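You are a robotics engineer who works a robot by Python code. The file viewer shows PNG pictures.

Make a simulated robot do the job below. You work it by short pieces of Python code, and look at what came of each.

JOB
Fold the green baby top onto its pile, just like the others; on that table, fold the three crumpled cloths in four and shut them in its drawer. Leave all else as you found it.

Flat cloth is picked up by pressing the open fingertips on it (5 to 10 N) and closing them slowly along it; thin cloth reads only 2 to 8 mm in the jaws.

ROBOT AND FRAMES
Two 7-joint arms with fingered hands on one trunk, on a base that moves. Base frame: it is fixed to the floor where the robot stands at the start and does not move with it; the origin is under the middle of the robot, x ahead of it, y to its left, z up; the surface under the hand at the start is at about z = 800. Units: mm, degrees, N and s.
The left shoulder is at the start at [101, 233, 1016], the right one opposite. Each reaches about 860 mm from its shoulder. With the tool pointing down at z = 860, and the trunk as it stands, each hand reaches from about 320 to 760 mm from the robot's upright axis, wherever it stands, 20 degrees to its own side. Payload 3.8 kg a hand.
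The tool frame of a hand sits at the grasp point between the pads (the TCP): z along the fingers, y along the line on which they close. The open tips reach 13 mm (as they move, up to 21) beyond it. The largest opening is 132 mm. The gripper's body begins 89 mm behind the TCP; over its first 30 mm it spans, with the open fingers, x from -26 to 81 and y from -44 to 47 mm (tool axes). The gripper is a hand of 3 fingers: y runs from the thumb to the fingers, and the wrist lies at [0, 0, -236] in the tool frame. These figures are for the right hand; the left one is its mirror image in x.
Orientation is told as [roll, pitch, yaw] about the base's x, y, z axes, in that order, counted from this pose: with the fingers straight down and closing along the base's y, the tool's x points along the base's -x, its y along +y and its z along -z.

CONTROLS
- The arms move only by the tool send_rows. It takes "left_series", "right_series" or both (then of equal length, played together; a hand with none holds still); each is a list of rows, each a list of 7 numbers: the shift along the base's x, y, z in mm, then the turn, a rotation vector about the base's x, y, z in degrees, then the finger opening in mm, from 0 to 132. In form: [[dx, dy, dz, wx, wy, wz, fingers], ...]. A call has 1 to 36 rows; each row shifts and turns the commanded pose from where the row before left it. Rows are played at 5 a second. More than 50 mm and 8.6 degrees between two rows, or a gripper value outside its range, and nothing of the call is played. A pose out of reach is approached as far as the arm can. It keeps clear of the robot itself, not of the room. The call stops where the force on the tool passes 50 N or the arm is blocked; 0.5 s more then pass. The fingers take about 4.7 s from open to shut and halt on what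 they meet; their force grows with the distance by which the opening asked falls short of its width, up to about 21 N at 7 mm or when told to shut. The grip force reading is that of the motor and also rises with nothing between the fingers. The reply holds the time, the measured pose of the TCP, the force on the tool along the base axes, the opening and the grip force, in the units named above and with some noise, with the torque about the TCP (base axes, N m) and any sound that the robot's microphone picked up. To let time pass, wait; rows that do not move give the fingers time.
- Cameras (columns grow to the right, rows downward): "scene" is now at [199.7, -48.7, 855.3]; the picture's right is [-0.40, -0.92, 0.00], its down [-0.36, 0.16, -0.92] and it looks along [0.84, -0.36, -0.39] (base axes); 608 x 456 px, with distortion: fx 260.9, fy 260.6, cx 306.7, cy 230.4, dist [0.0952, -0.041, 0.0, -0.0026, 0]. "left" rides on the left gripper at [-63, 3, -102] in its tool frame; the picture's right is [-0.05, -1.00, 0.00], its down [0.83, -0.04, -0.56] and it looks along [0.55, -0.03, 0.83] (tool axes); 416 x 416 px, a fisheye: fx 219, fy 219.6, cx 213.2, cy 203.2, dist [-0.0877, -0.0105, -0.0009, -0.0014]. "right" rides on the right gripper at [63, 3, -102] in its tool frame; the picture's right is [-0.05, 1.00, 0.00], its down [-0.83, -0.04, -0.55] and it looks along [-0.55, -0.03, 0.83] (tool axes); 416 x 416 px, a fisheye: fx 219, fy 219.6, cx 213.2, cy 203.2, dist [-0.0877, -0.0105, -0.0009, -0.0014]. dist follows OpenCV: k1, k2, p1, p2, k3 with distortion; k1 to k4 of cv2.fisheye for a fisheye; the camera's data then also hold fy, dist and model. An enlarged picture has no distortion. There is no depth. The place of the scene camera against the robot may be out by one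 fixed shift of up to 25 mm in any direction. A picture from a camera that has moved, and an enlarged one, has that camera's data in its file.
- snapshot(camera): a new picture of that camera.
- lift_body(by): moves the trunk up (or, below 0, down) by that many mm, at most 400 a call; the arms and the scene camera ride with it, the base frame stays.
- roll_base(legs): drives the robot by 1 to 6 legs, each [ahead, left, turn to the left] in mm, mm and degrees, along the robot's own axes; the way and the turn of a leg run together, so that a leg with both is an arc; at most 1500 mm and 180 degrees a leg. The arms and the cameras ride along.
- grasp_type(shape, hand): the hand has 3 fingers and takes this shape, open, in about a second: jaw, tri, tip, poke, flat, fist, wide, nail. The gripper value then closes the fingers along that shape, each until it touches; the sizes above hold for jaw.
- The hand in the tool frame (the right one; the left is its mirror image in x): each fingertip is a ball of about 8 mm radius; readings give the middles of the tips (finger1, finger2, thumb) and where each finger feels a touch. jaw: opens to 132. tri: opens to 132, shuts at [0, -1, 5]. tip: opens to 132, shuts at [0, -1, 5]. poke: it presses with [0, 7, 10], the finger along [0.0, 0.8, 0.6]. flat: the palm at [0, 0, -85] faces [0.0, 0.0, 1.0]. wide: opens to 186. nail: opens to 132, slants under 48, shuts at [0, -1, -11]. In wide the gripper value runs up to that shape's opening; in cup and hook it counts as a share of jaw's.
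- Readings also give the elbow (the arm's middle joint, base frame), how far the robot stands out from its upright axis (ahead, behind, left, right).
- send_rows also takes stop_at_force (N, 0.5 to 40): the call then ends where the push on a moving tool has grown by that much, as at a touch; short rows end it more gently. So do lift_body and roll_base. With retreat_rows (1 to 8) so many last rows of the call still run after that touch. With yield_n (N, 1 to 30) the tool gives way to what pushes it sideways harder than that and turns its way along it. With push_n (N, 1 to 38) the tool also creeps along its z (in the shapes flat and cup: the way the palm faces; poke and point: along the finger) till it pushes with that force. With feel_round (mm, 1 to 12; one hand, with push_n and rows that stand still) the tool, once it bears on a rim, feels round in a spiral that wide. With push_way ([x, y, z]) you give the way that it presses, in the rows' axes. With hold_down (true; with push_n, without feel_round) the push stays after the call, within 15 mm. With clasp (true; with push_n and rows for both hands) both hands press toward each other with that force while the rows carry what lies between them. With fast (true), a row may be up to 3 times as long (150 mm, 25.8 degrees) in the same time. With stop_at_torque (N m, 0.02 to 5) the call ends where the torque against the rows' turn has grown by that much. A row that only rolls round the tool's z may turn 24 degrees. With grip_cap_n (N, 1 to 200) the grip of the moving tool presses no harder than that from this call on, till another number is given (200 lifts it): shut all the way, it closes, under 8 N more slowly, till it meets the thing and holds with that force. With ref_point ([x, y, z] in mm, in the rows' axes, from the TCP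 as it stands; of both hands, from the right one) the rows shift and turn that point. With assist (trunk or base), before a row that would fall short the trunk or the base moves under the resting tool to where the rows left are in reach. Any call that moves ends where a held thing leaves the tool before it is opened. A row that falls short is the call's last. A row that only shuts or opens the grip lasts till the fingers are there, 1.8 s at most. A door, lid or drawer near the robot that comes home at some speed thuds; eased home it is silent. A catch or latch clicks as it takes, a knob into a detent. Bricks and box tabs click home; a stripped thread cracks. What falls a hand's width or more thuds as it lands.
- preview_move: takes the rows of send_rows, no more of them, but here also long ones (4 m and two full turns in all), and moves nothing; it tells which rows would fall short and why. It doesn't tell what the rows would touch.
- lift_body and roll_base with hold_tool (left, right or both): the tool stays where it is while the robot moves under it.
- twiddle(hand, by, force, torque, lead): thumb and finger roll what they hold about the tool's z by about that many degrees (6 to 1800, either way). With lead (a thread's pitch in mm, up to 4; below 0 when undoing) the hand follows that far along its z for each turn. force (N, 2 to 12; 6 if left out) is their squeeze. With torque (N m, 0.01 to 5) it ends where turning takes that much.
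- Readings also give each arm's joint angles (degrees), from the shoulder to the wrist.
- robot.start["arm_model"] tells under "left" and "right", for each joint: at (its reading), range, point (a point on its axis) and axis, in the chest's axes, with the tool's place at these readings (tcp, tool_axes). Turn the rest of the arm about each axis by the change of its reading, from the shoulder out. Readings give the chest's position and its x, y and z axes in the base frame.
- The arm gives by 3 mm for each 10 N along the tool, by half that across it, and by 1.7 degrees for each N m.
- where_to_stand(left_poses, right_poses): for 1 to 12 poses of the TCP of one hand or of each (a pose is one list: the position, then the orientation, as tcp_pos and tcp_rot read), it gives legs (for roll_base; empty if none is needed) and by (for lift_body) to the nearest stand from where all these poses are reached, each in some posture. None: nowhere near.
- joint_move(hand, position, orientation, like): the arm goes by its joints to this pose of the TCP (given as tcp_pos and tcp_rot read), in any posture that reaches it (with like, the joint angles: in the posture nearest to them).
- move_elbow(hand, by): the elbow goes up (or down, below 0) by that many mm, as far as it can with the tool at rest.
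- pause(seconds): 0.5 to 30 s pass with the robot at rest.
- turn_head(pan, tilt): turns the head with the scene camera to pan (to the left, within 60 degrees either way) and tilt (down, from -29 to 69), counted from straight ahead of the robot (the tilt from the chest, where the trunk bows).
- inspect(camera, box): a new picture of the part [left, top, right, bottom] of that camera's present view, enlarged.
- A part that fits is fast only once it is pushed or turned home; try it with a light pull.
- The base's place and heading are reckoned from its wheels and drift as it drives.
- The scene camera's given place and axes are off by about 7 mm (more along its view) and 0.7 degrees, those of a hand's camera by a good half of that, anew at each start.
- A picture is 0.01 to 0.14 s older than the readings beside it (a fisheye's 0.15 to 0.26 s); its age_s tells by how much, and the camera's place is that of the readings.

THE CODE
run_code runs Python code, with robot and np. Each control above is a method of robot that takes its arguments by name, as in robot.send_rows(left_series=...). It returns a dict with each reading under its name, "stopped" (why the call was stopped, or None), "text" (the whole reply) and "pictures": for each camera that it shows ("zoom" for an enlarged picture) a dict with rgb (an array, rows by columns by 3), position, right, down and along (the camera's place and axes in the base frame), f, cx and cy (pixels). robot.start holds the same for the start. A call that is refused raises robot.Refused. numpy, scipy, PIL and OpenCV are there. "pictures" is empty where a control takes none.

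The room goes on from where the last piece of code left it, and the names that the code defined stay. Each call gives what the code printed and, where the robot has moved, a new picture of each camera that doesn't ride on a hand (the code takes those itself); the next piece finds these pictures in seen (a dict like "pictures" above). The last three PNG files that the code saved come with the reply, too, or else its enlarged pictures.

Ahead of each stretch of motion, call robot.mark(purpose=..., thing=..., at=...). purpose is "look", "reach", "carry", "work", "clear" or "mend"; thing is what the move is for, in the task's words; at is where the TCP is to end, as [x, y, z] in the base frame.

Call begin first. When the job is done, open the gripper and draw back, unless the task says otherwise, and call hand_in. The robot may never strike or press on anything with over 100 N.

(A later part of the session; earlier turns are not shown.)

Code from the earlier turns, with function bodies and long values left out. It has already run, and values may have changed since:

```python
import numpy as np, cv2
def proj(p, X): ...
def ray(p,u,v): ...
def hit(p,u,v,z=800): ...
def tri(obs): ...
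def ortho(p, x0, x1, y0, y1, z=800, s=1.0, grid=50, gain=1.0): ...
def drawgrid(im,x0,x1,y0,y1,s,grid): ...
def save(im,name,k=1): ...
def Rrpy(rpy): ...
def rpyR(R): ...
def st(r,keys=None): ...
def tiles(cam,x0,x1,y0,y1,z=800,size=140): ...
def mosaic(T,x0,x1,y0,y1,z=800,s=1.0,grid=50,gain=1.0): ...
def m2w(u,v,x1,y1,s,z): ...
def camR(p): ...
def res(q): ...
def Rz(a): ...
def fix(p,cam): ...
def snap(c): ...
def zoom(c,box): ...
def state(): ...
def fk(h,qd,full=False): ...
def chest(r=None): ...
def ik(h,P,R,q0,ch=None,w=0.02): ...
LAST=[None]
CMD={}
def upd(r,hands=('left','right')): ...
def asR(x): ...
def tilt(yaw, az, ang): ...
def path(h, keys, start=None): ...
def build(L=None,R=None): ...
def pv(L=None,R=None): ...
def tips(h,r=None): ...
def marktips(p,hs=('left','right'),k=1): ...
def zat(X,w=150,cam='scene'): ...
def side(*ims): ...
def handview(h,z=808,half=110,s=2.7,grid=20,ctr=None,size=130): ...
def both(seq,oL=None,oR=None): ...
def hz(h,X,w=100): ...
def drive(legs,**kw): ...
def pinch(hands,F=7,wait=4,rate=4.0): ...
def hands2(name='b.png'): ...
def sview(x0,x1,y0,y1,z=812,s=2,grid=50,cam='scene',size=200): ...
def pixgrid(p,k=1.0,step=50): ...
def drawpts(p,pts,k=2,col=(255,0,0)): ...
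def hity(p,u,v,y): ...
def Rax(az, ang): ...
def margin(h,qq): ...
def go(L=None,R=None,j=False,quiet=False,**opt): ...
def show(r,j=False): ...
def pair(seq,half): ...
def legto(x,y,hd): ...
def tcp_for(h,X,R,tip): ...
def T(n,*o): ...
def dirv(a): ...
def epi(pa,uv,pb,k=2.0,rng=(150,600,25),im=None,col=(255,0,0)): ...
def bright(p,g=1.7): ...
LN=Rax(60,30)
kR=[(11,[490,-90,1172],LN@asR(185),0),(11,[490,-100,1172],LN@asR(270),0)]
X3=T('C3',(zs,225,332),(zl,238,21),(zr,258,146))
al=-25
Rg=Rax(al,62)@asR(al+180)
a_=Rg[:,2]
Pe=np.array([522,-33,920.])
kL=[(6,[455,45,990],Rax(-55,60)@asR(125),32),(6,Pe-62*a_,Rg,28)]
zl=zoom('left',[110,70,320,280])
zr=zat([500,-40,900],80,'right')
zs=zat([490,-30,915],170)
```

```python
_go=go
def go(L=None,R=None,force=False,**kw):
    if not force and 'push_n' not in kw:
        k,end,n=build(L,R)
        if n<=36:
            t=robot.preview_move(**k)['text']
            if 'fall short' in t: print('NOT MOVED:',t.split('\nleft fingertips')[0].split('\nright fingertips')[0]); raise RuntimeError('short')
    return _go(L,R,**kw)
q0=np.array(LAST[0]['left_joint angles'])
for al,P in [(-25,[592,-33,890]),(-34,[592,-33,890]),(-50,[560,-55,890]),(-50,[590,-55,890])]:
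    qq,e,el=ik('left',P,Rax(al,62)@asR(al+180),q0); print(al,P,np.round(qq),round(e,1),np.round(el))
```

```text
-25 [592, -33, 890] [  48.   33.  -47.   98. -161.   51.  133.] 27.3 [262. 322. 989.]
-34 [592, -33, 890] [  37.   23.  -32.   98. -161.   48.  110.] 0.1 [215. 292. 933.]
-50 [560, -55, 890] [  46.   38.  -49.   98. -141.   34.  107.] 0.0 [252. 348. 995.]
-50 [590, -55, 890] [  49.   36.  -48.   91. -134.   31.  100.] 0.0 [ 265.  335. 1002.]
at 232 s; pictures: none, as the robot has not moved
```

```python
pR=CMD['right'][0]+[25,0,0]; RR=Rz(-30)@CMD['right'][1]
al=-53; Rg=Rax(al,62)@asR(al+180); a_=Rg[:,2]
C3=pR+Rz(-30)@(X3-CMD['right'][0]); print(C3)
Pe=C3+np.array([*(13*dirv(-40)),52])
r=go([(9,Pe-60*a_,Rg,28)],[(9,pR,RR,0)],j=True); r=robot.pause(seconds=1.0)
zl=zoom('left',[130,70,300,240]); zr=zat(C3+[0,0,30],80,'right'); zs=zat(C3+[0,0,45],150)
save(side(pixgrid(zl,1.3),pixgrid(bright(zr),1.3)),'a.png'); save(pixgrid(zs,1.3),'b.png'); print(tips('left').round(0))
```

```text
[564.54196389 -53.01309927 868.14255989]
L pos [542.7, -19.6, 948.4] rot [0.0, 62.0, 127.0] F [-0.9, 0.3, -1.3] open 27.9 grip 0.0 q [47, 48, -45, 108, -128, 37, 102]
R pos [515.9, -100.5, 1170.9] rot [16.0, 26.0, -117.0] F [0.6, 0.2, 0.2] open 3.2 grip 21.0 q [96, 48, -51, 98, -97, 88, -83]
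[[524. -32. 936.]
 [532. -41. 957.]
 [564.  -9. 946.]]
at 236 s; pictures: scene, a.png, b.png
```

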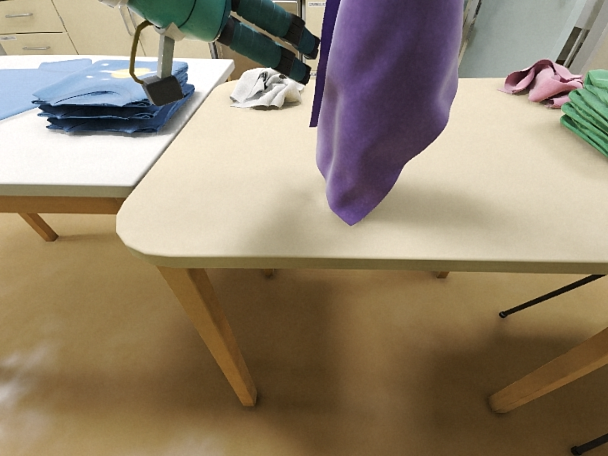

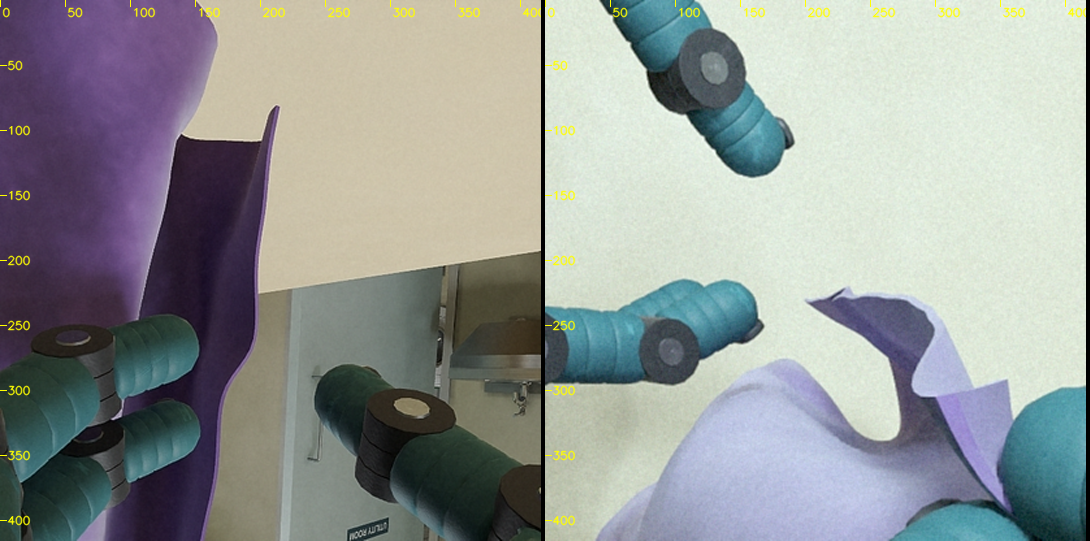

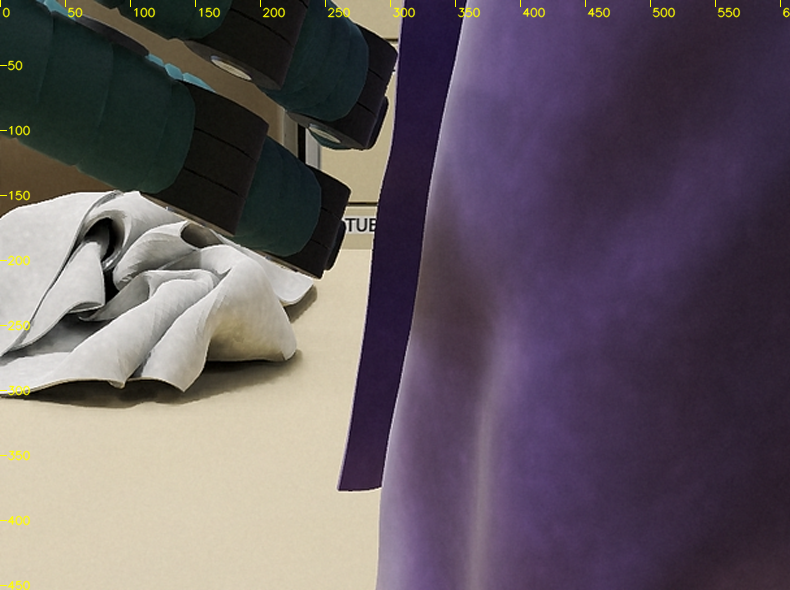

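```python
X3=T('C3',(zs,260,377),(zl,213,81),(zr,202,230)); X3=T('C3 ls',(zs,260,377),(zl,213,81))
fl=np.array([*dirv(-50),0]); c_=-CMD['left'][1][:,1]
Pg=X3+15*fl+[0,0,22]+2*c_; print(Pg)
r=go([(5,Pg+[0,0,20]-4*a_,None,26),(3,Pg,None,22)])
zl=zoom('left',[130,70,300,240]); zs=zat(Pg,110)
save(side(zl,zs),'a.png')
```

```text
C3 [561.9 -43.  867.7] [3.5, 1.2, 2.8]
C3 ls [557.5 -39.3 870.2] [0.1, 0.1]
[568.72364401 -49.59809588 892.15310965]
L pos [568.4, -49.6, 892.2] rot [0.0, 62.0, 127.0] F [-1.0, -0.3, -0.9] open 23.0 grip 0.1 
R pos [515.6, -100.7, 1171.2] rot [16.0, 26.0, -116.0] F [0.5, 0.2, 0.3] open 3.2 grip 20.7
at 238 s; pictures: scene, a.png
```

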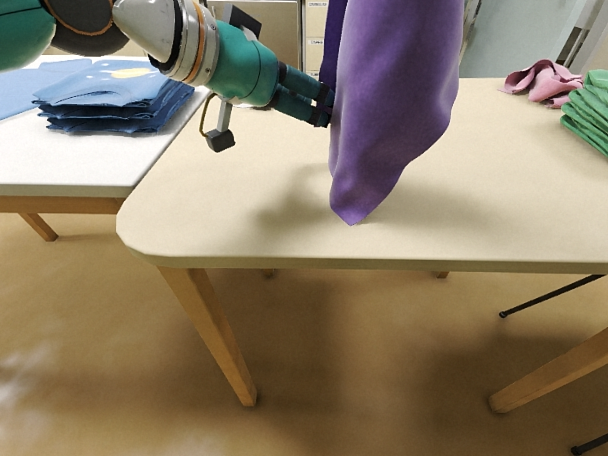

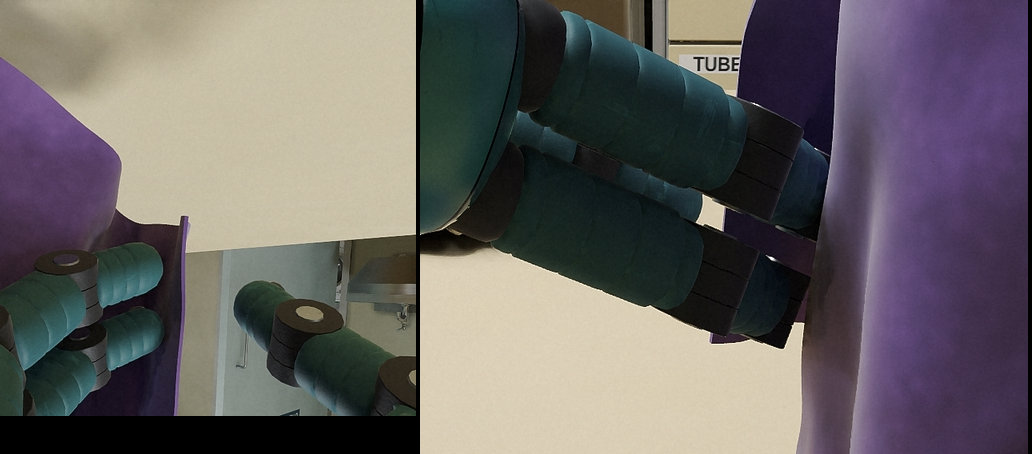

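```python
robot.mark(purpose='work',thing='purple cloth (spread by two corners)',at=[480,45,1030])
r=go([(5,None,None,0),(1,None,None,0)])
Yw=86.5
kL=[(6,[545,5,945],Rax(-70,45)@asR(110),0),(9,[480,42,1030],Rax(-93,12)@asR(Yw),0)]
kR=[(6,[500,-150,1140],Rax(50,24)@asR(252),0),(9,[463,-232,1030],Rax(87,10)@asR(Yw+180),0)]
r=go(kL,kR,j=True)
save(side(snap('left'),bright(snap('right'),1.4)),'b.png',1.5)
```

```text
L pos [568.4, -49.5, 892.1] rot [0.0, 62.0, 127.0] F [-1.1, -0.6, 0.4] open 0.8 grip 21.1 
R pos [515.8, -100.7, 1170.7] rot [16.0, 26.0, -116.0] F [1.1, 0.3, -1.1] open 3.0 grip 20.6 
L pos [479.2, 42.0, 1029.0] rot [-0.0, 12.0, 87.0] F [-1.1, 0.1, -0.6] open 0.0 grip 21.1 q [87, 52, -61, 95, -82, 88, 62]
R pos [462.8, -232.4, 1030.0] rot [0.0, 10.0, -93.0] F [0.2, 0.5, 0.0] open 2.9 grip 20.7 q [80, 59, -52, 96, -84, 95, -125]
at 246 s; pictures: scene, b.png
```

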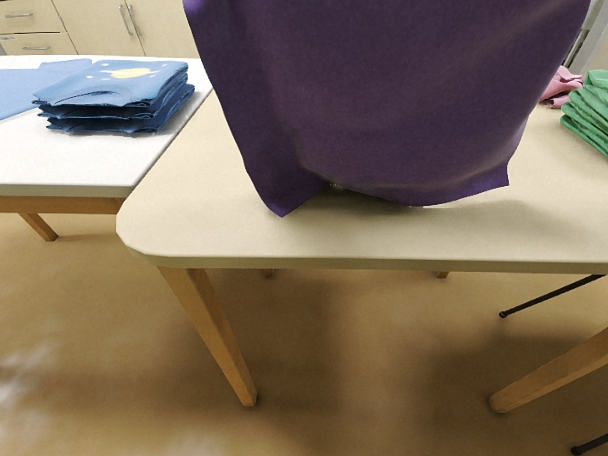

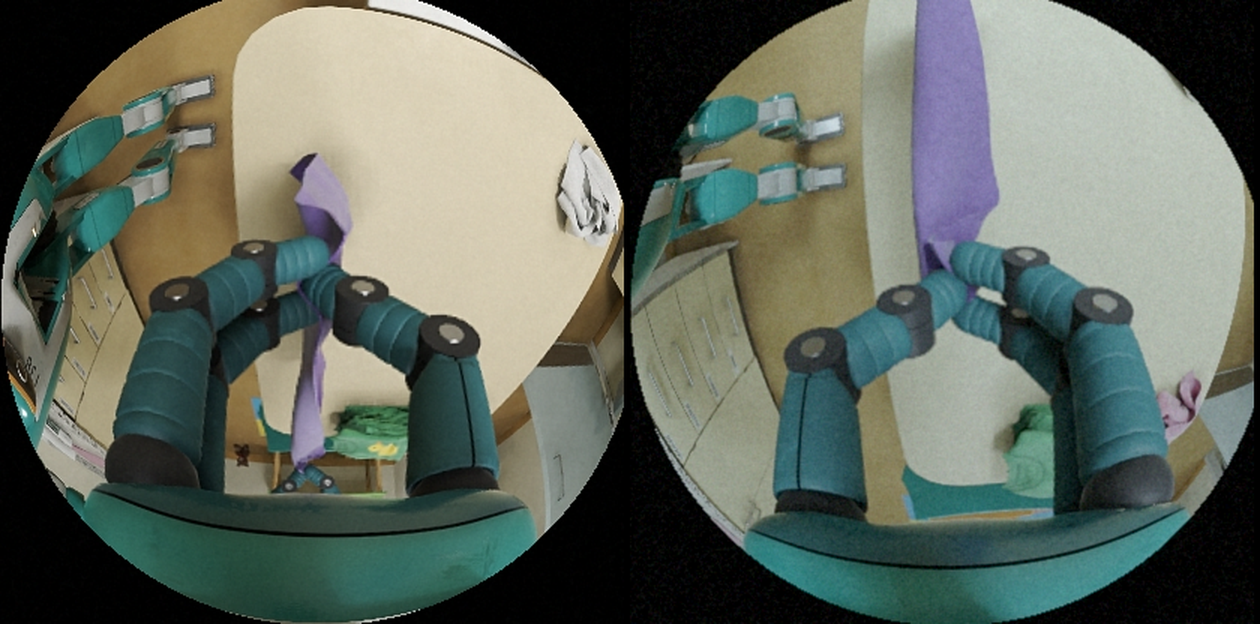

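```python
def pair2(seq,half,yaw=86.5,out=(10,10),flip=(0,180)):
    # seq: n, centre, lean (>0: fingers away from me), opening
    kL=[];kR=[]; e=np.array([*dirv(yaw),0])
    for n,C,lean,o in seq:
        C=np.array(C,float)
        kL.append((n,C+half*e,Rax(yaw-90,lean)@Rax(yaw+180,out[0])@asR(yaw+flip[0]),o))
        kR.append((n,C-half*e,Rax(yaw-90,lean)@Rax(yaw,out[1])@asR(yaw+flip[1]),o))
    return kL,kR
def cl(s,z,y0=-95): return [s,y0-(s-470)*0.061,z]
seq=[(6,cl(335,1045),0,0),(6,cl(325,900),0,0),(4,cl(400,858),0,0),(5,cl(520,872),0,0),(4,cl(592,895),0,0)]
fb=[(4,cl(540,893),18,0),(6,cl(478,828),42,0)]
pv(*pair2(seq+fb,141))
robot.mark(purpose='work',thing='purple cloth (lay flat over the table edge)',at=cl(592,895))
r=go(*pair2(seq,141),j=True)
save(sview(380,720,-290,100,803,2.4,20),'a.png')
save(side(snap('left'),bright(snap('right'),1.4)),'b.png',1.5)
```

```text
left_series 35 max step 33.4 4.5
right_series 35 max step 33.4 4.5
every row is in reach
left fingertips at the last pose, as now bent (base frame): [[489.0, 57.0, 824.0], [485.0, 33.0, 826.0], [490.0, 45.0, 830.0]]
right fingertips at the last pose, as now bent (base frame): [[476.0, -224.0, 831.0], [476.0, -248.0, 828.0], [467.0, -236.0, 824.0]]
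L pos [601.1, 37.5, 895.1] rot [0.0, 10.0, 87.0] F [-0.9, -0.8, -0.5] open 0.0 grip 20.7 q [84, 31, -68, 50, -89, 81, 34]
R pos [583.8, -242.6, 895.0] rot [-0.0, 10.0, -94.0] F [0.8, 1.4, 0.3] open 2.9 grip 20.5 q [78, 39, -60, 54, -94, 85, -151]
at 252 s; pictures: scene, a.png, b.png
```

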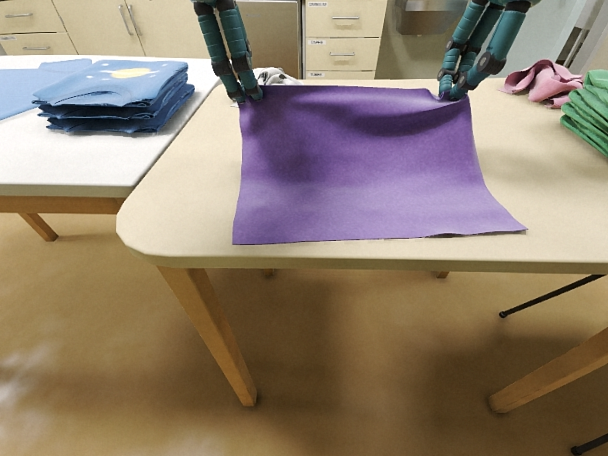

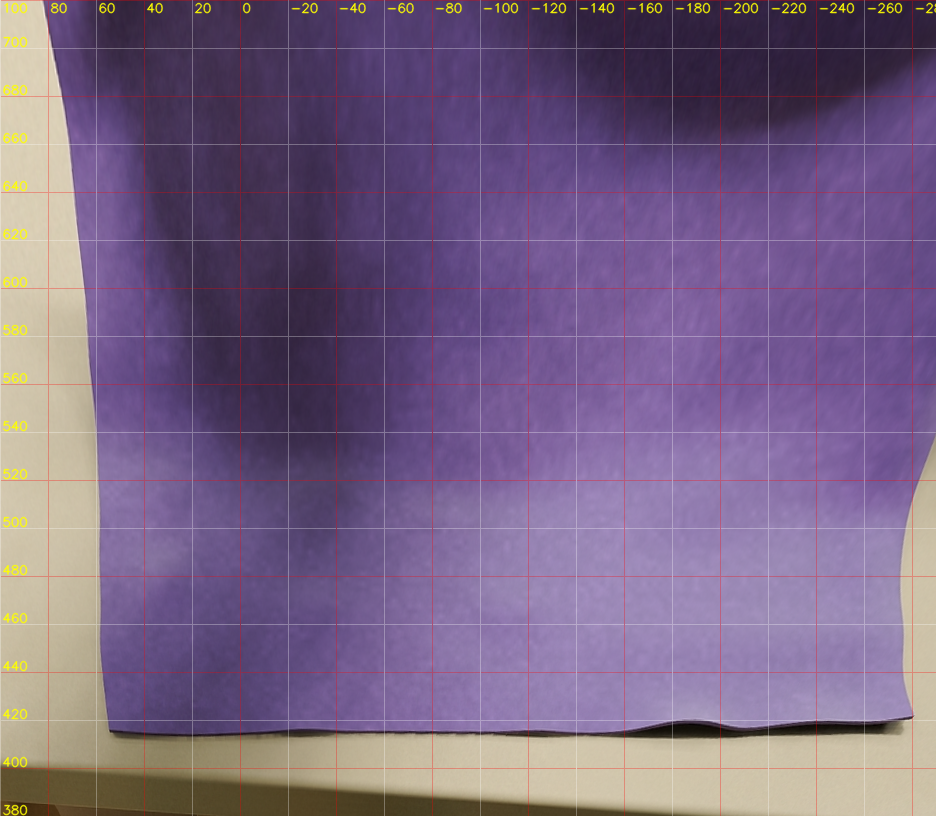

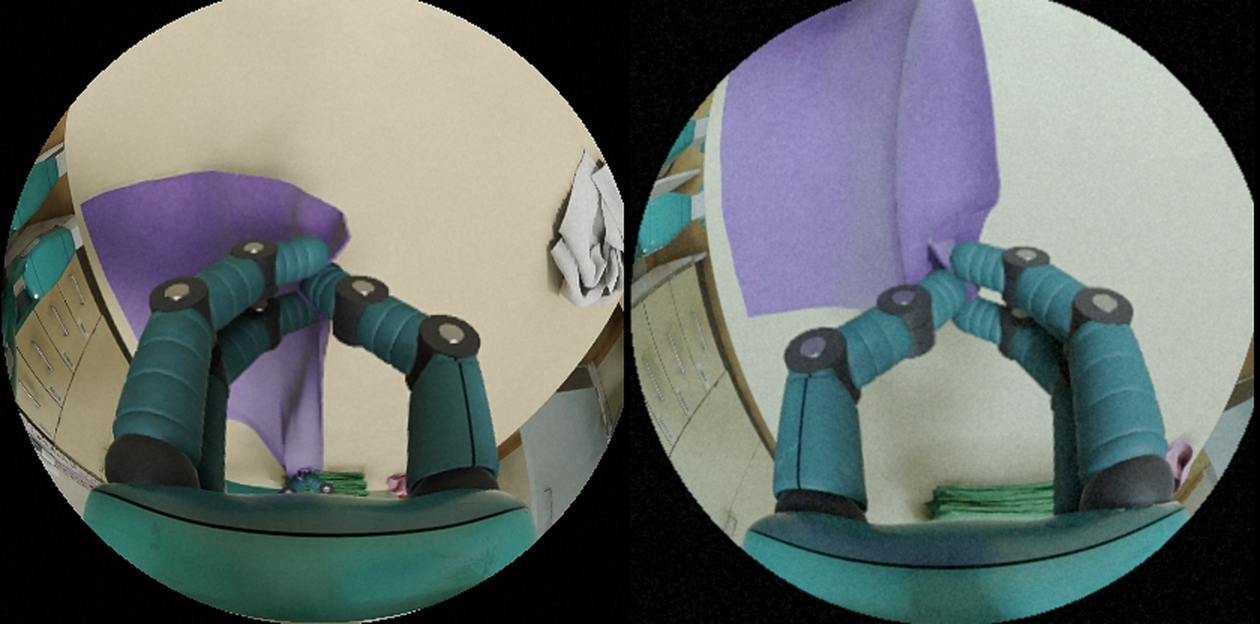

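```python
fb=[(4,[545,-104,905],12,0),(4,[480,-108,880],28,0),(5,[434,-109,826],38,0)]
robot.mark(purpose='work',thing='purple cloth (first fold)',at=[432,33,826])
pv(*pair2(fb,141,yaw=90))
r=go(*pair2(fb,141,yaw=90),j=True)
save(sview(380,620,-300,90,805,2.6,20),'a.png')
save(side(handview('left',805,80,3.5,size=150,ctr=[460,10]),handview('right',805,80,3.5,size=150,ctr=[460,-240])),'b.png')
```

```text
left_series 13 max step 18.8 4.0
right_series 13 max step 19.6 4.0
every row is in reach
left fingertips at the last pose, as now bent (base frame): [[434.0, 44.0, 822.0], [432.0, 20.0, 824.0], [437.0, 33.0, 828.0]]
right fingertips at the last pose, as now bent (base frame): [[439.0, -238.0, 828.0], [441.0, -262.0, 825.0], [430.0, -250.0, 822.0]]
L pos [434.2, 32.6, 826.4] rot [-38.0, 8.0, 84.0] F [-0.4, -1.3, -0.5] open 0.0 grip 20.8 q [63, 48, -83, 124, -160, 75, 101]
R pos [433.7, -249.8, 826.3] rot [38.0, 8.0, -84.0] F [0.5, 1.1, 0.5] open 2.7 grip 21.4 q [41, 65, -60, 125, -154, 57, -107]
at 255 s; pictures: scene, a.png, b.png
```

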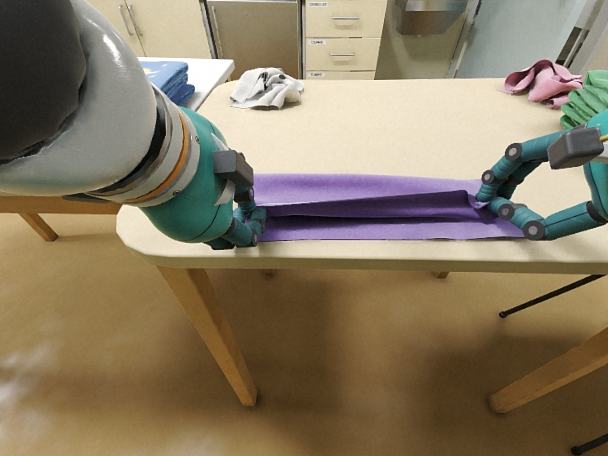

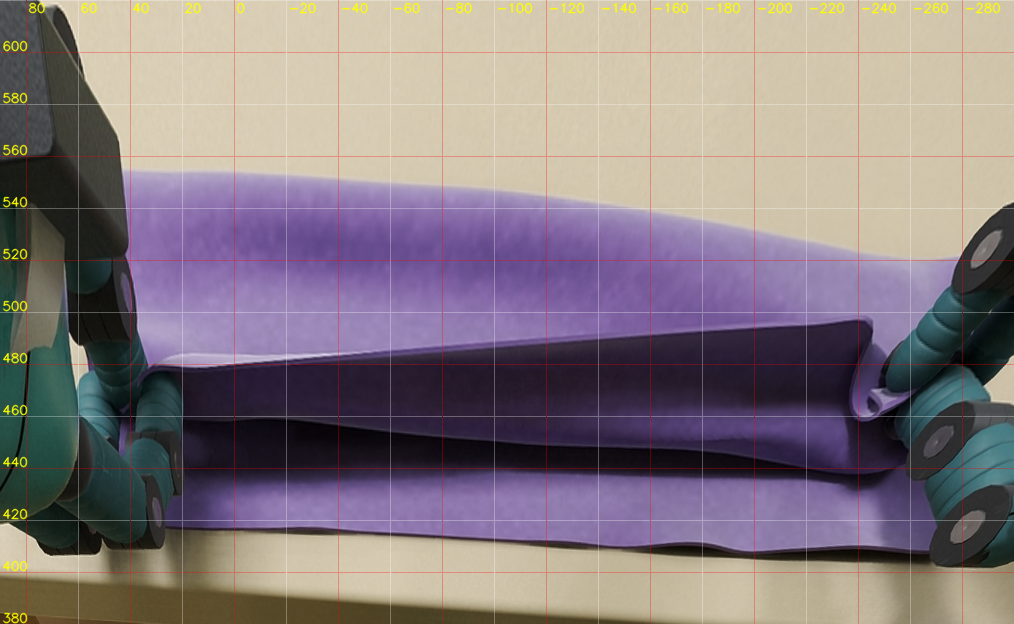

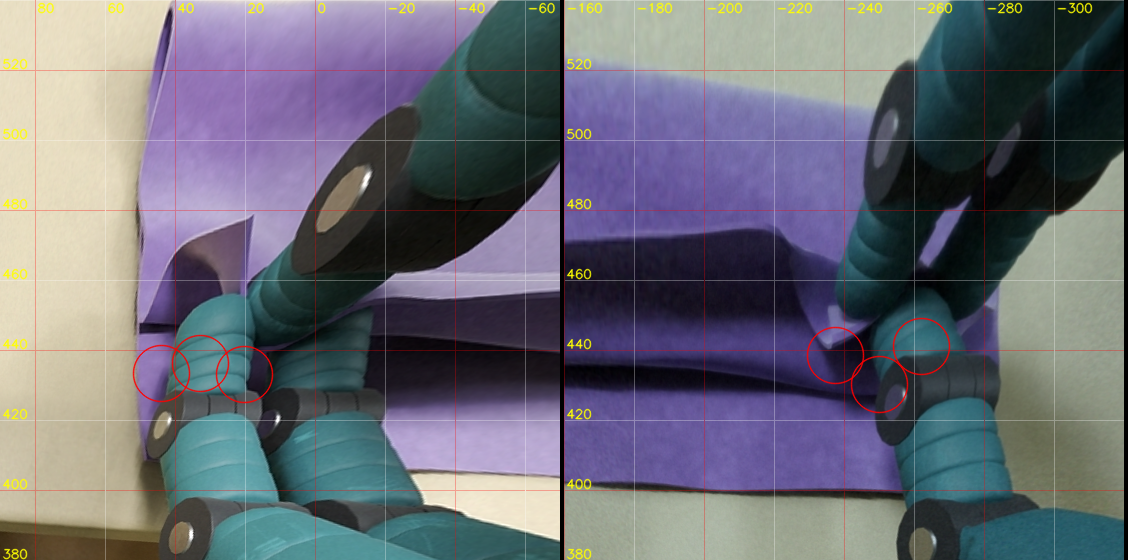

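```python
pL=CMD['left'][0].copy(); pR=CMD['right'][0].copy()
robot.mark(purpose='clear',thing='purple cloth (first fold)',at=[420,60,900])
kL=[(3,pL+[-9,0,-2],Rax(0,35)@Rax(-90,14)@asR(90),0),(4,pL+[-14,0,-2],None,14),(4,pL+[-40,4,-2],Rax(0,28)@Rax(-90,16)@asR(90),16),(7,[430,70,905],Rax(-90,10)@asR(80),24)]
kR=[(3,pR+[-3,-2,-2],Rax(0,36)@Rax(90,12)@asR(270),0),(4,pR+[-8,-2,-2],None,16),(4,pR+[-36,-4,-2],Rax(0,28)@Rax(90,14)@asR(270),18),(7,[420,-290,905],Rax(90,10)@asR(250),24)]
r=go(kL,kR,j=True)
save(sview(380,620,-300,90,805,2.6,20),'a.png')
save(side(handview('left',805,90,3.2,size=150,ctr=[465,0]),handview('right',805,90,3.2,size=150,ctr=[455,-230])),'b.png')
```

```text
L pos [430.3, 70.0, 905.1] rot [-2.0, 10.0, 80.0] F [-0.7, 0.6, -0.4] open 22.0 grip 0.1 q [81, 57, -77, 109, -91, 71, 61]
R pos [419.6, -289.9, 905.6] rot [-3.0, 9.0, -110.0] F [0.4, 0.5, 0.1] open 22.4 grip 0.0 q [63, 68, -57, 106, -91, 81, -114]
at 259 s; pictures: scene, a.png, b.png
```

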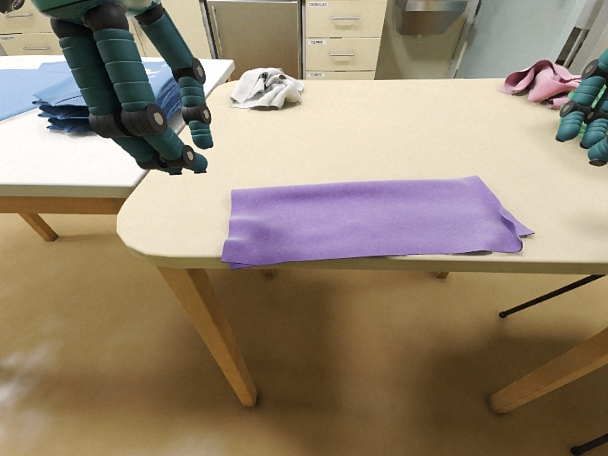

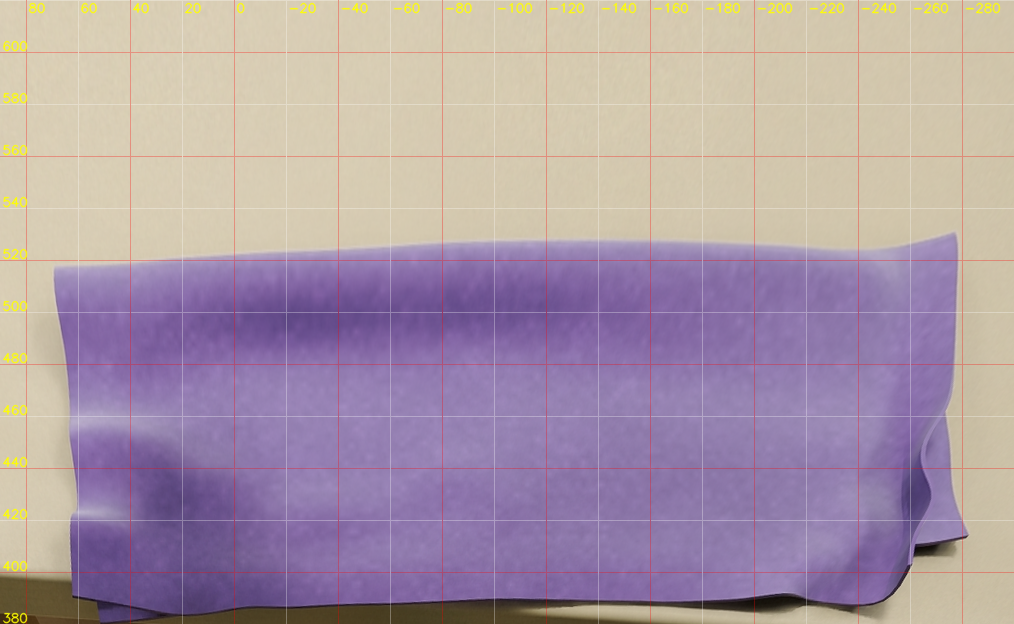

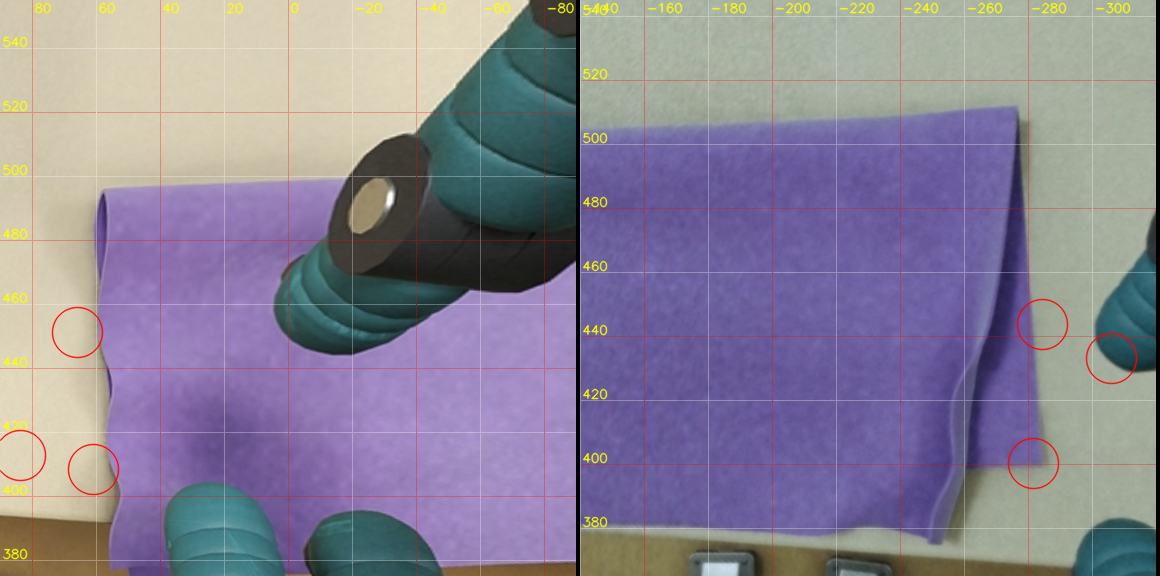

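```python
save(side(zat([410,-250,808],110),zat([400,40,805],110)),'a.png')
save(side(bright(hz('right',[400,-255,808],110)),hz('left',[400,45,805],130)),'b.png',1.3)
```

```text
at 259 s; pictures: a.png, b.png
```

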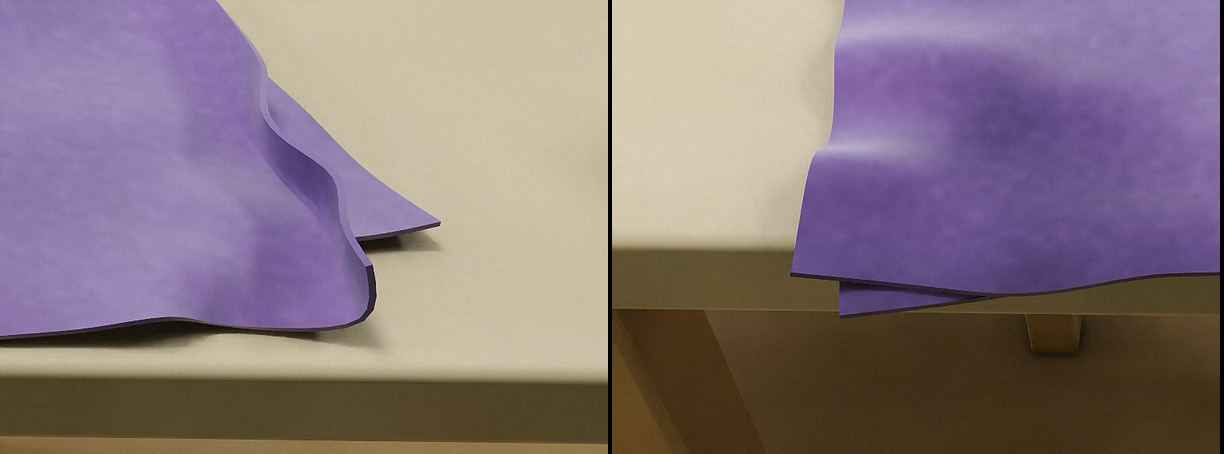

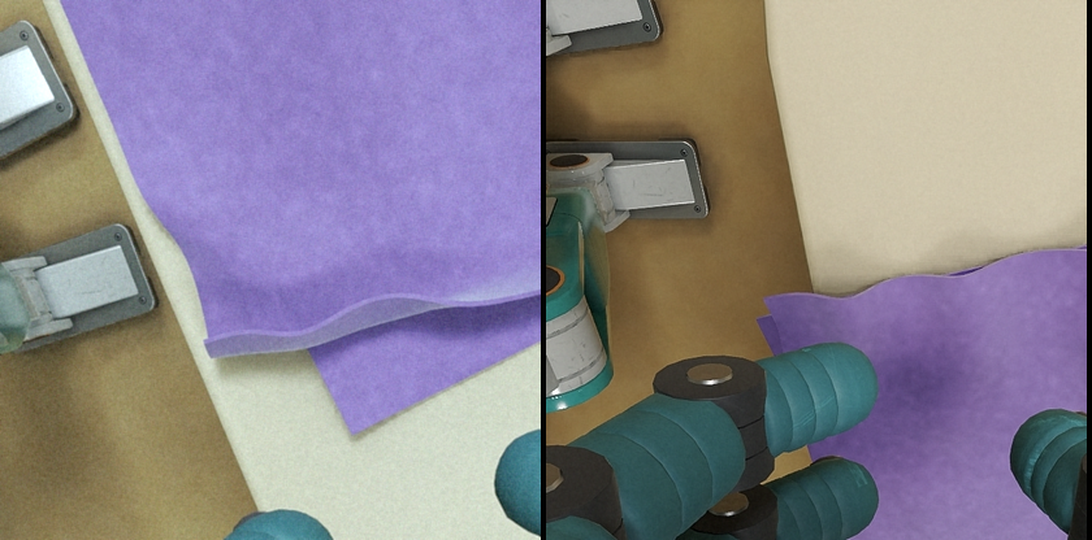

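```python
robot.mark(purpose='mend',thing='purple cloth (upper corner stands up)',at=[392,-255,820])
r=go(None,[(9,[394,-258,852],175,22),(4,[393,-257,821],172,22)])
save(side(zat([400,-255,812],110),bright(zoom('right',[130,90,290,250]))),'a.png')
```

```text
L pos [430.0, 69.6, 904.6] rot [-2.0, 10.0, 80.0] F [-0.5, 0.5, -0.3] open 22.0 grip 0.1 
R pos [393.8, -257.2, 820.0] rot [-0.0, 0.0, 172.0] F [0.4, -0.2, 0.2] open 21.7 grip 0.1
at 262 s; pictures: scene, a.png
```

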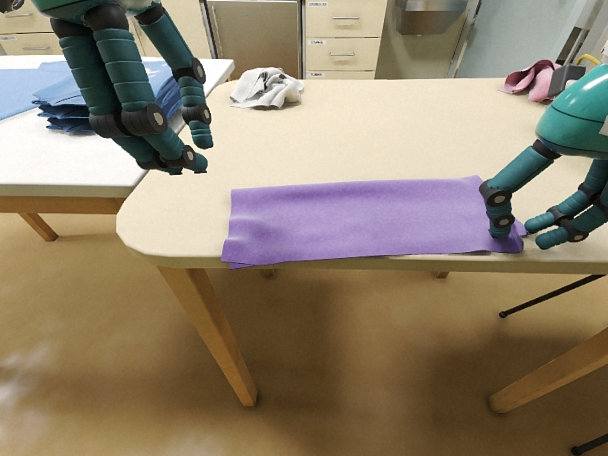

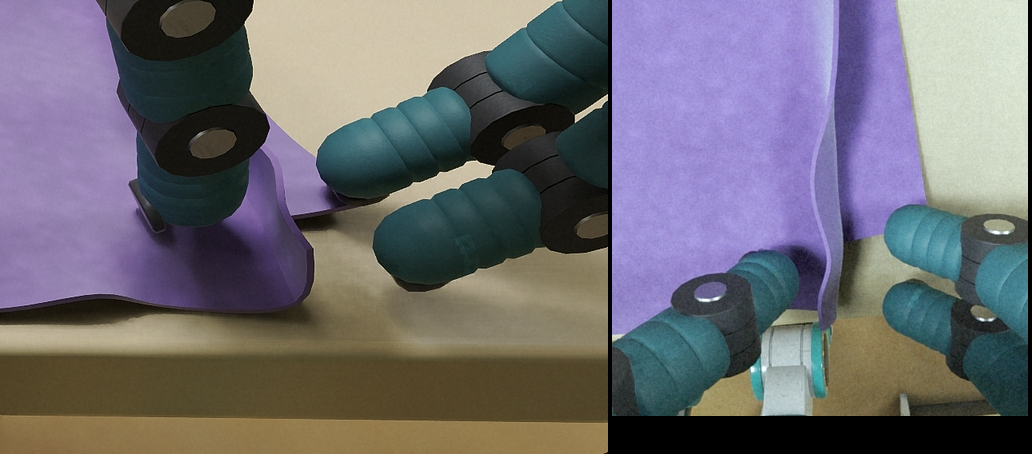

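```python
r=go(None,[(2,[394,-256,824],None,20),(5,None,None,0),(1,None,None,0)])
r=go(None,[(3,[404,-262,834],Rax(90,14)@asR(176),0),(4,[417,-273,824],Rax(90,34)@asR(180),0),(3,[417,-275,824],None,13),(3,[417,-292,828],None,15),(5,[425,-290,890],Rax(90,15)@asR(170),22)])
save(side(sview(360,560,-310,-110,805,2.6,20),zat([410,-255,812],110)),'a.png')
```

```text
L pos [430.0, 69.6, 904.6] rot [-2.0, 10.0, 80.0] F [-0.5, 0.7, -0.4] open 22.0 grip 0.0 
R pos [393.9, -256.1, 824.4] rot [-0.0, 0.0, 172.0] F [0.2, 0.1, 0.2] open 0.9 grip 20.8 
STOPPED: stopped in row 4 (right hand): the held thing left the tool; the commanded pose is now the measured one
L pos [430.0, 70.1, 904.9] rot [-2.0, 10.0, 80.0] F [-0.5, 0.6, -0.3] open 22.0 grip 0.0 
R pos [405.8, -263.5, 833.7] rot [-15.0, -1.0, 176.0] F [0.3, 0.4, 0.5] open 0.0 grip 21.4 
   ['stopped in row 4 (right hand): the held thing left the tool; the commanded pose is now the measured one']
at 266 s; pictures: scene, a.png
```

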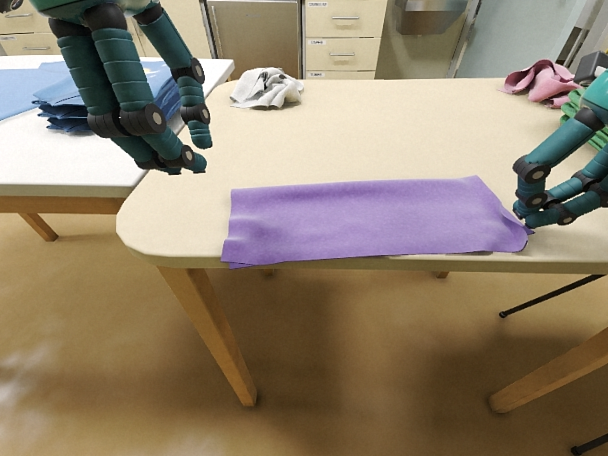

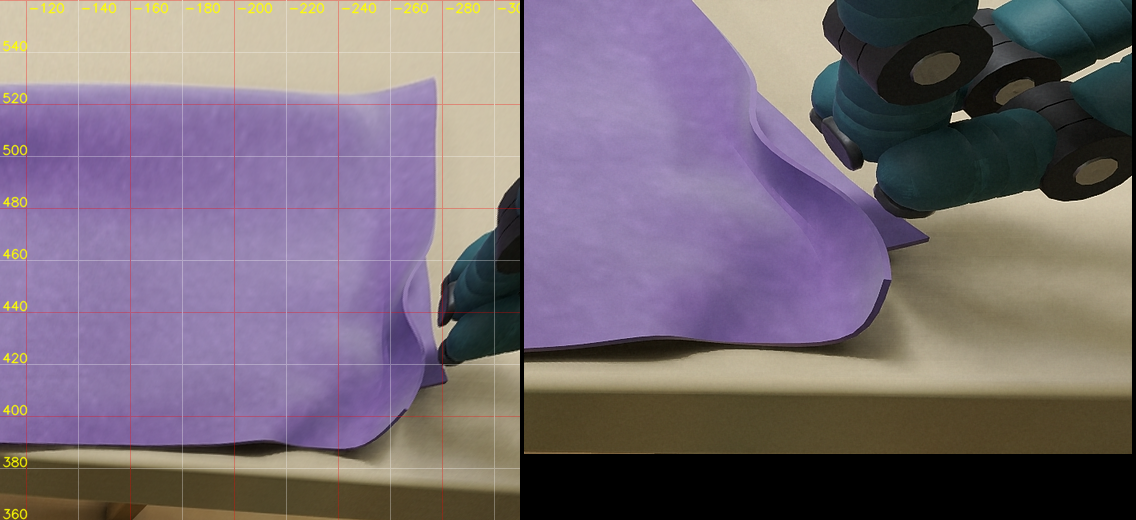

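```python
def ends(seq,half,axis,out=(15,15),yaws=(0,22),near='right'):
    # hands one behind the other along azimuth `axis`; seq: n, centre, lean (>0 fingers toward axis+90), opening
    kL=[];kR=[]; e=np.array([*dirv(axis),0]); sg=1 if near=='right' else -1
    for n,C,lean,o in seq:
        C=np.array(C,float)
        kL.append((n,C+sg*half*e,Rax(axis+90,lean)@Rax(axis+180,sg*out[0])@asR(axis+yaws[0]),o))
        kR.append((n,C-sg*half*e,Rax(axis+90,lean)@Rax(axis,sg*out[1])@asR(axis+yaws[1]),o))
    return kL,kR
sq=[(0,[443,47,815],5,0),(0,[450,-100,950],15,0),(0,[455,-258,828],35,0)]
kL,kR=ends(sq,35,0)
for h,k,q0 in (('left',kL,[85,50,-75,100,-90,80,-20.]),('right',kR,[85,25,-75,90,-115,95,150.])):
    qq=np.array(q0)
    for _,P,R_,o in k:
        qq,e,el=ik(h,P,R_,qq); print(h,np.round(P),np.round(qq),round(e,1),np.round(el))
```

```text
left [478.  47. 815.] [ 80.  30. -81.  64. -87.  88. -36.] 0.0 [ 349.  243. 1123.]
left [ 485. -100.  950.] [103.  -7. -81.  11. -83. 107. -47.] 3.7 [ 299.   18. 1187.]
left [ 490. -258.  828.] [ 97. -20. -90.  15. -87.  90. -29.] 131.7 [ 254.  -25. 1138.]
right [408.  47. 815.] [  76.   15.  -78.   92. -126.   81.  158.] 0.0 [ 308. -268. 1074.]
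right [ 415. -100.  950.] [  73.   49.  -60.  119. -110.   80.  150.] 0.0 [ 272. -445. 1138.]
right [ 420. -258.  828.] [ 37.  68. -47. 107. -91.  46. 102.] 0.0 [ 118. -553. 1082.]
at 266 s; pictures: none, as the robot has not moved
```

```python
robot.mark(purpose='reach',thing='purple cloth (left end)',at=[478,47,815])
kL,kR=ends([(8,[445,52,900],5,24),(4,[443,47,836],5,24)],35,0)
kL=[(8,[490,85,915],Rax(180,8)@asR(40),24),(8,)+kL[0][1:],kL[1]]
kR=[(10,[395,-110,910],Rax(0,8)@asR(88),24),(8,)+kR[0][1:],kR[1]]
kL[0]=(10,)+kL[0][1:]
r=go(kL,kR,j=True)
save(side(handview('left',805,80,3.5,size=150,ctr=[450,30]),handview('right',805,80,3.5,size=150,ctr=[440,30])),'b.png')
```

```text
Traceback (most recent call last):
  File "code86", line 7, in <module>
    r=go(kL,kR,j=True)
  File "code75", line 9, in go
    return _go(L,R,**kw)
  File "code49", line 5, in go
    r=robot.send_rows(**{k:v[i:i+sz] for k,v in kw.items()},**opt)
Refused: row 1 steps farther than a row can; nothing moved
at 266 s; pictures: scene
```

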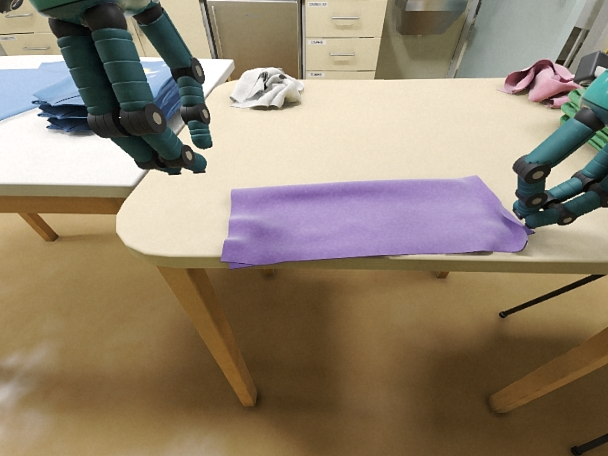

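```python
def stretch(L,R,maxd=46,maxa=8.3):
    L=[list(k) for k in L] if L else None; R=[list(k) for k in R] if R else None
    same=L and R and [k[0] for k in L]==[k[0] for k in R]
    for it in range(200):
        bad=False
        for h,K in (('left',L),('right',R)):
            if not K: continue
            rows=np.array(path(h,K)[0]); i=0
            for s,k in enumerate(K):
                seg=rows[i:i+k[0]]; i+=k[0]
                if np.linalg.norm(seg[:,:3],axis=1).max()>maxd or np.linalg.norm(seg[:,3:6],axis=1).max()>maxa:
                    for KK in ([L,R] if same else [K]): KK[s][0]+=1
                    bad=True; break
            if bad: break
        if not bad: break
    return L,R
def go(L=None,R=None,force=False,**kw):
    if not kw.get('fast'): L,R=stretch(L,R)
    if not force and 'push_n' not in kw:
        import io,contextlib
        with contextlib.redirect_stdout(io.StringIO()): t=pv(L,R)['text']
        if 'fall short' in t: print('NOT MOVED:',t.split('\nleft fingertips')[0].split('\nright fingertips')[0]); raise RuntimeError('short')
    return _go(L,R,**kw)
kL,kR=ends([(8,[445,52,895],5,24),(4,[443,47,836],5,24)],35,0)
kL=[(2,[435,74,907],None,None),(8,[490,85,915],Rax(180,8)@asR(40),24)]+kL
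kR=[(2,[405,-258,865],None,5),(8,[395,-110,910],Rax(0,8)@asR(88),24)]+kR
r=go(kL,kR,j=True)
save(side(handview('left',805,80,3.5,size=150,ctr=[450,30]),handview('right',805,80,3.5,size=150,ctr=[440,30])),'b.png')
```

```text
L pos [477.8, 47.5, 837.0] rot [5.0, 15.0, 1.0] F [-0.4, 0.5, 0.0] open 22.0 grip 0.0 q [83, 32, -81, 67, -85, 89, -35]
R pos [408.3, 47.1, 837.0] rot [-1.0, -16.0, 22.0] F [0.4, 0.1, 0.4] open 23.8 grip 0.0 q [67, 12, -64, 93, -135, 93, 150]
at 273 s; pictures: scene, b.png
```

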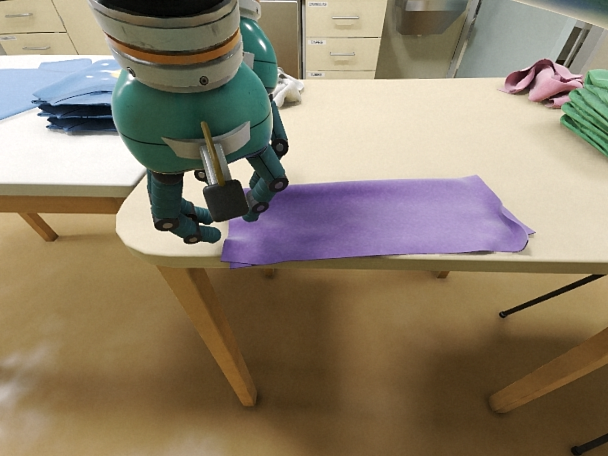

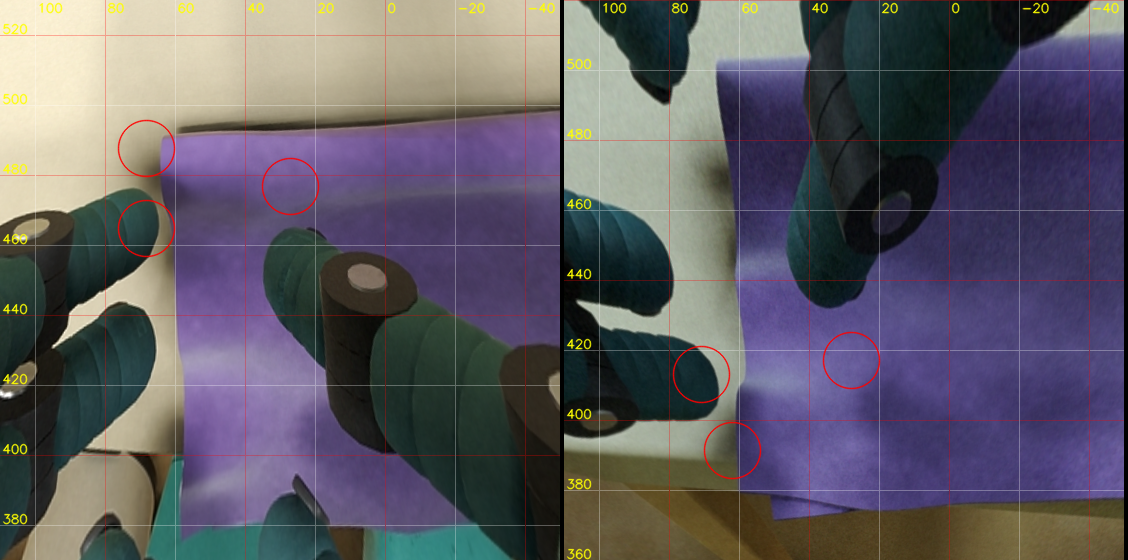

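```python
def pinch(hands,F=6,wait=4,rate=4.0):
    n=max(int(np.ceil(CMD[h][2]/rate)) for h in hands)
    k=[(wait,None,None,None),(n,None,None,0),(2,None,None,0)]
    return go(k if 'left' in hands else None,k if 'right' in hands else None,push_n=F,push_way=[0,0,-1])
robot.mark(purpose='work',thing='purple cloth (pinch the left end)',at=[478,49,816])
go([(4,[479,49,823],None,None)],[(4,[412,51,823],None,None)],quiet=True)
r=pinch(['left','right']); hands2()
```

```text
L pos [478.8, 48.6, 815.3] rot [5.0, 15.0, 1.0] F [-0.1, 1.2, 5.3] open 4.9 grip 20.6 
R pos [411.1, 52.0, 814.9] rot [-1.0, -16.0, 22.0] F [-1.1, 0.3, 10.9] open 0.0 grip 0.0 
   ['left_touch: [[-16.3, 4.7, 12.2], -, -]', 'right_touch: [[15.0, 1.4, 10.4], -, -]']
at 277 s; pictures: scene, b.png
```

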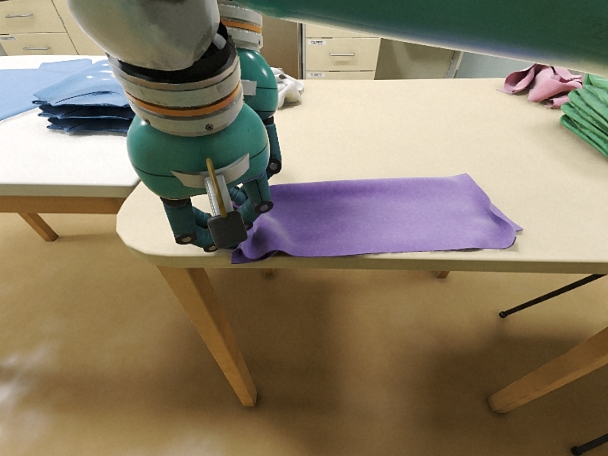

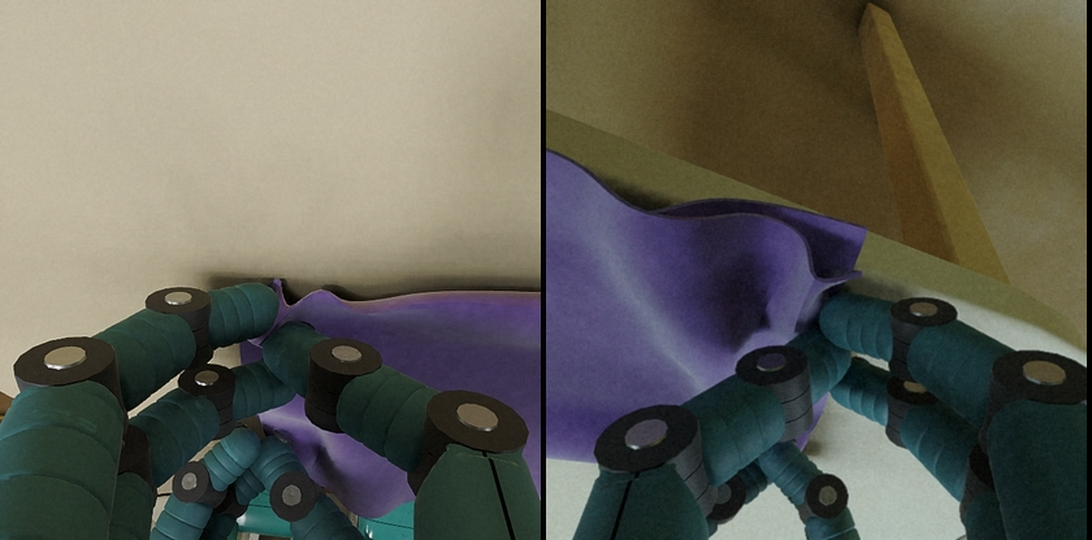

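```python
save(side(bright(zoom('right',[165,140,265,240])),zoom('left',[165,180,255,270]),zat([410,45,812],80)),'a.png'); print(LAST[0]['right_fingertips'],tips('right').round(1),tips('left').round(1))
```

```text
[[11.9, 2.2, 2.8], [-12.5, 3.8, 5.5], [0.0, -3.9, 5.5]] [[400.4  50.1 808.9]
 [422.3  60.4 813. ]
 [413.9  48.9 809.7]] [[489.7  57.4 810.6]
 [467.6  49.8 817.2]
 [478.6  45.1 814. ]]
at 277 s; pictures: a.png
```

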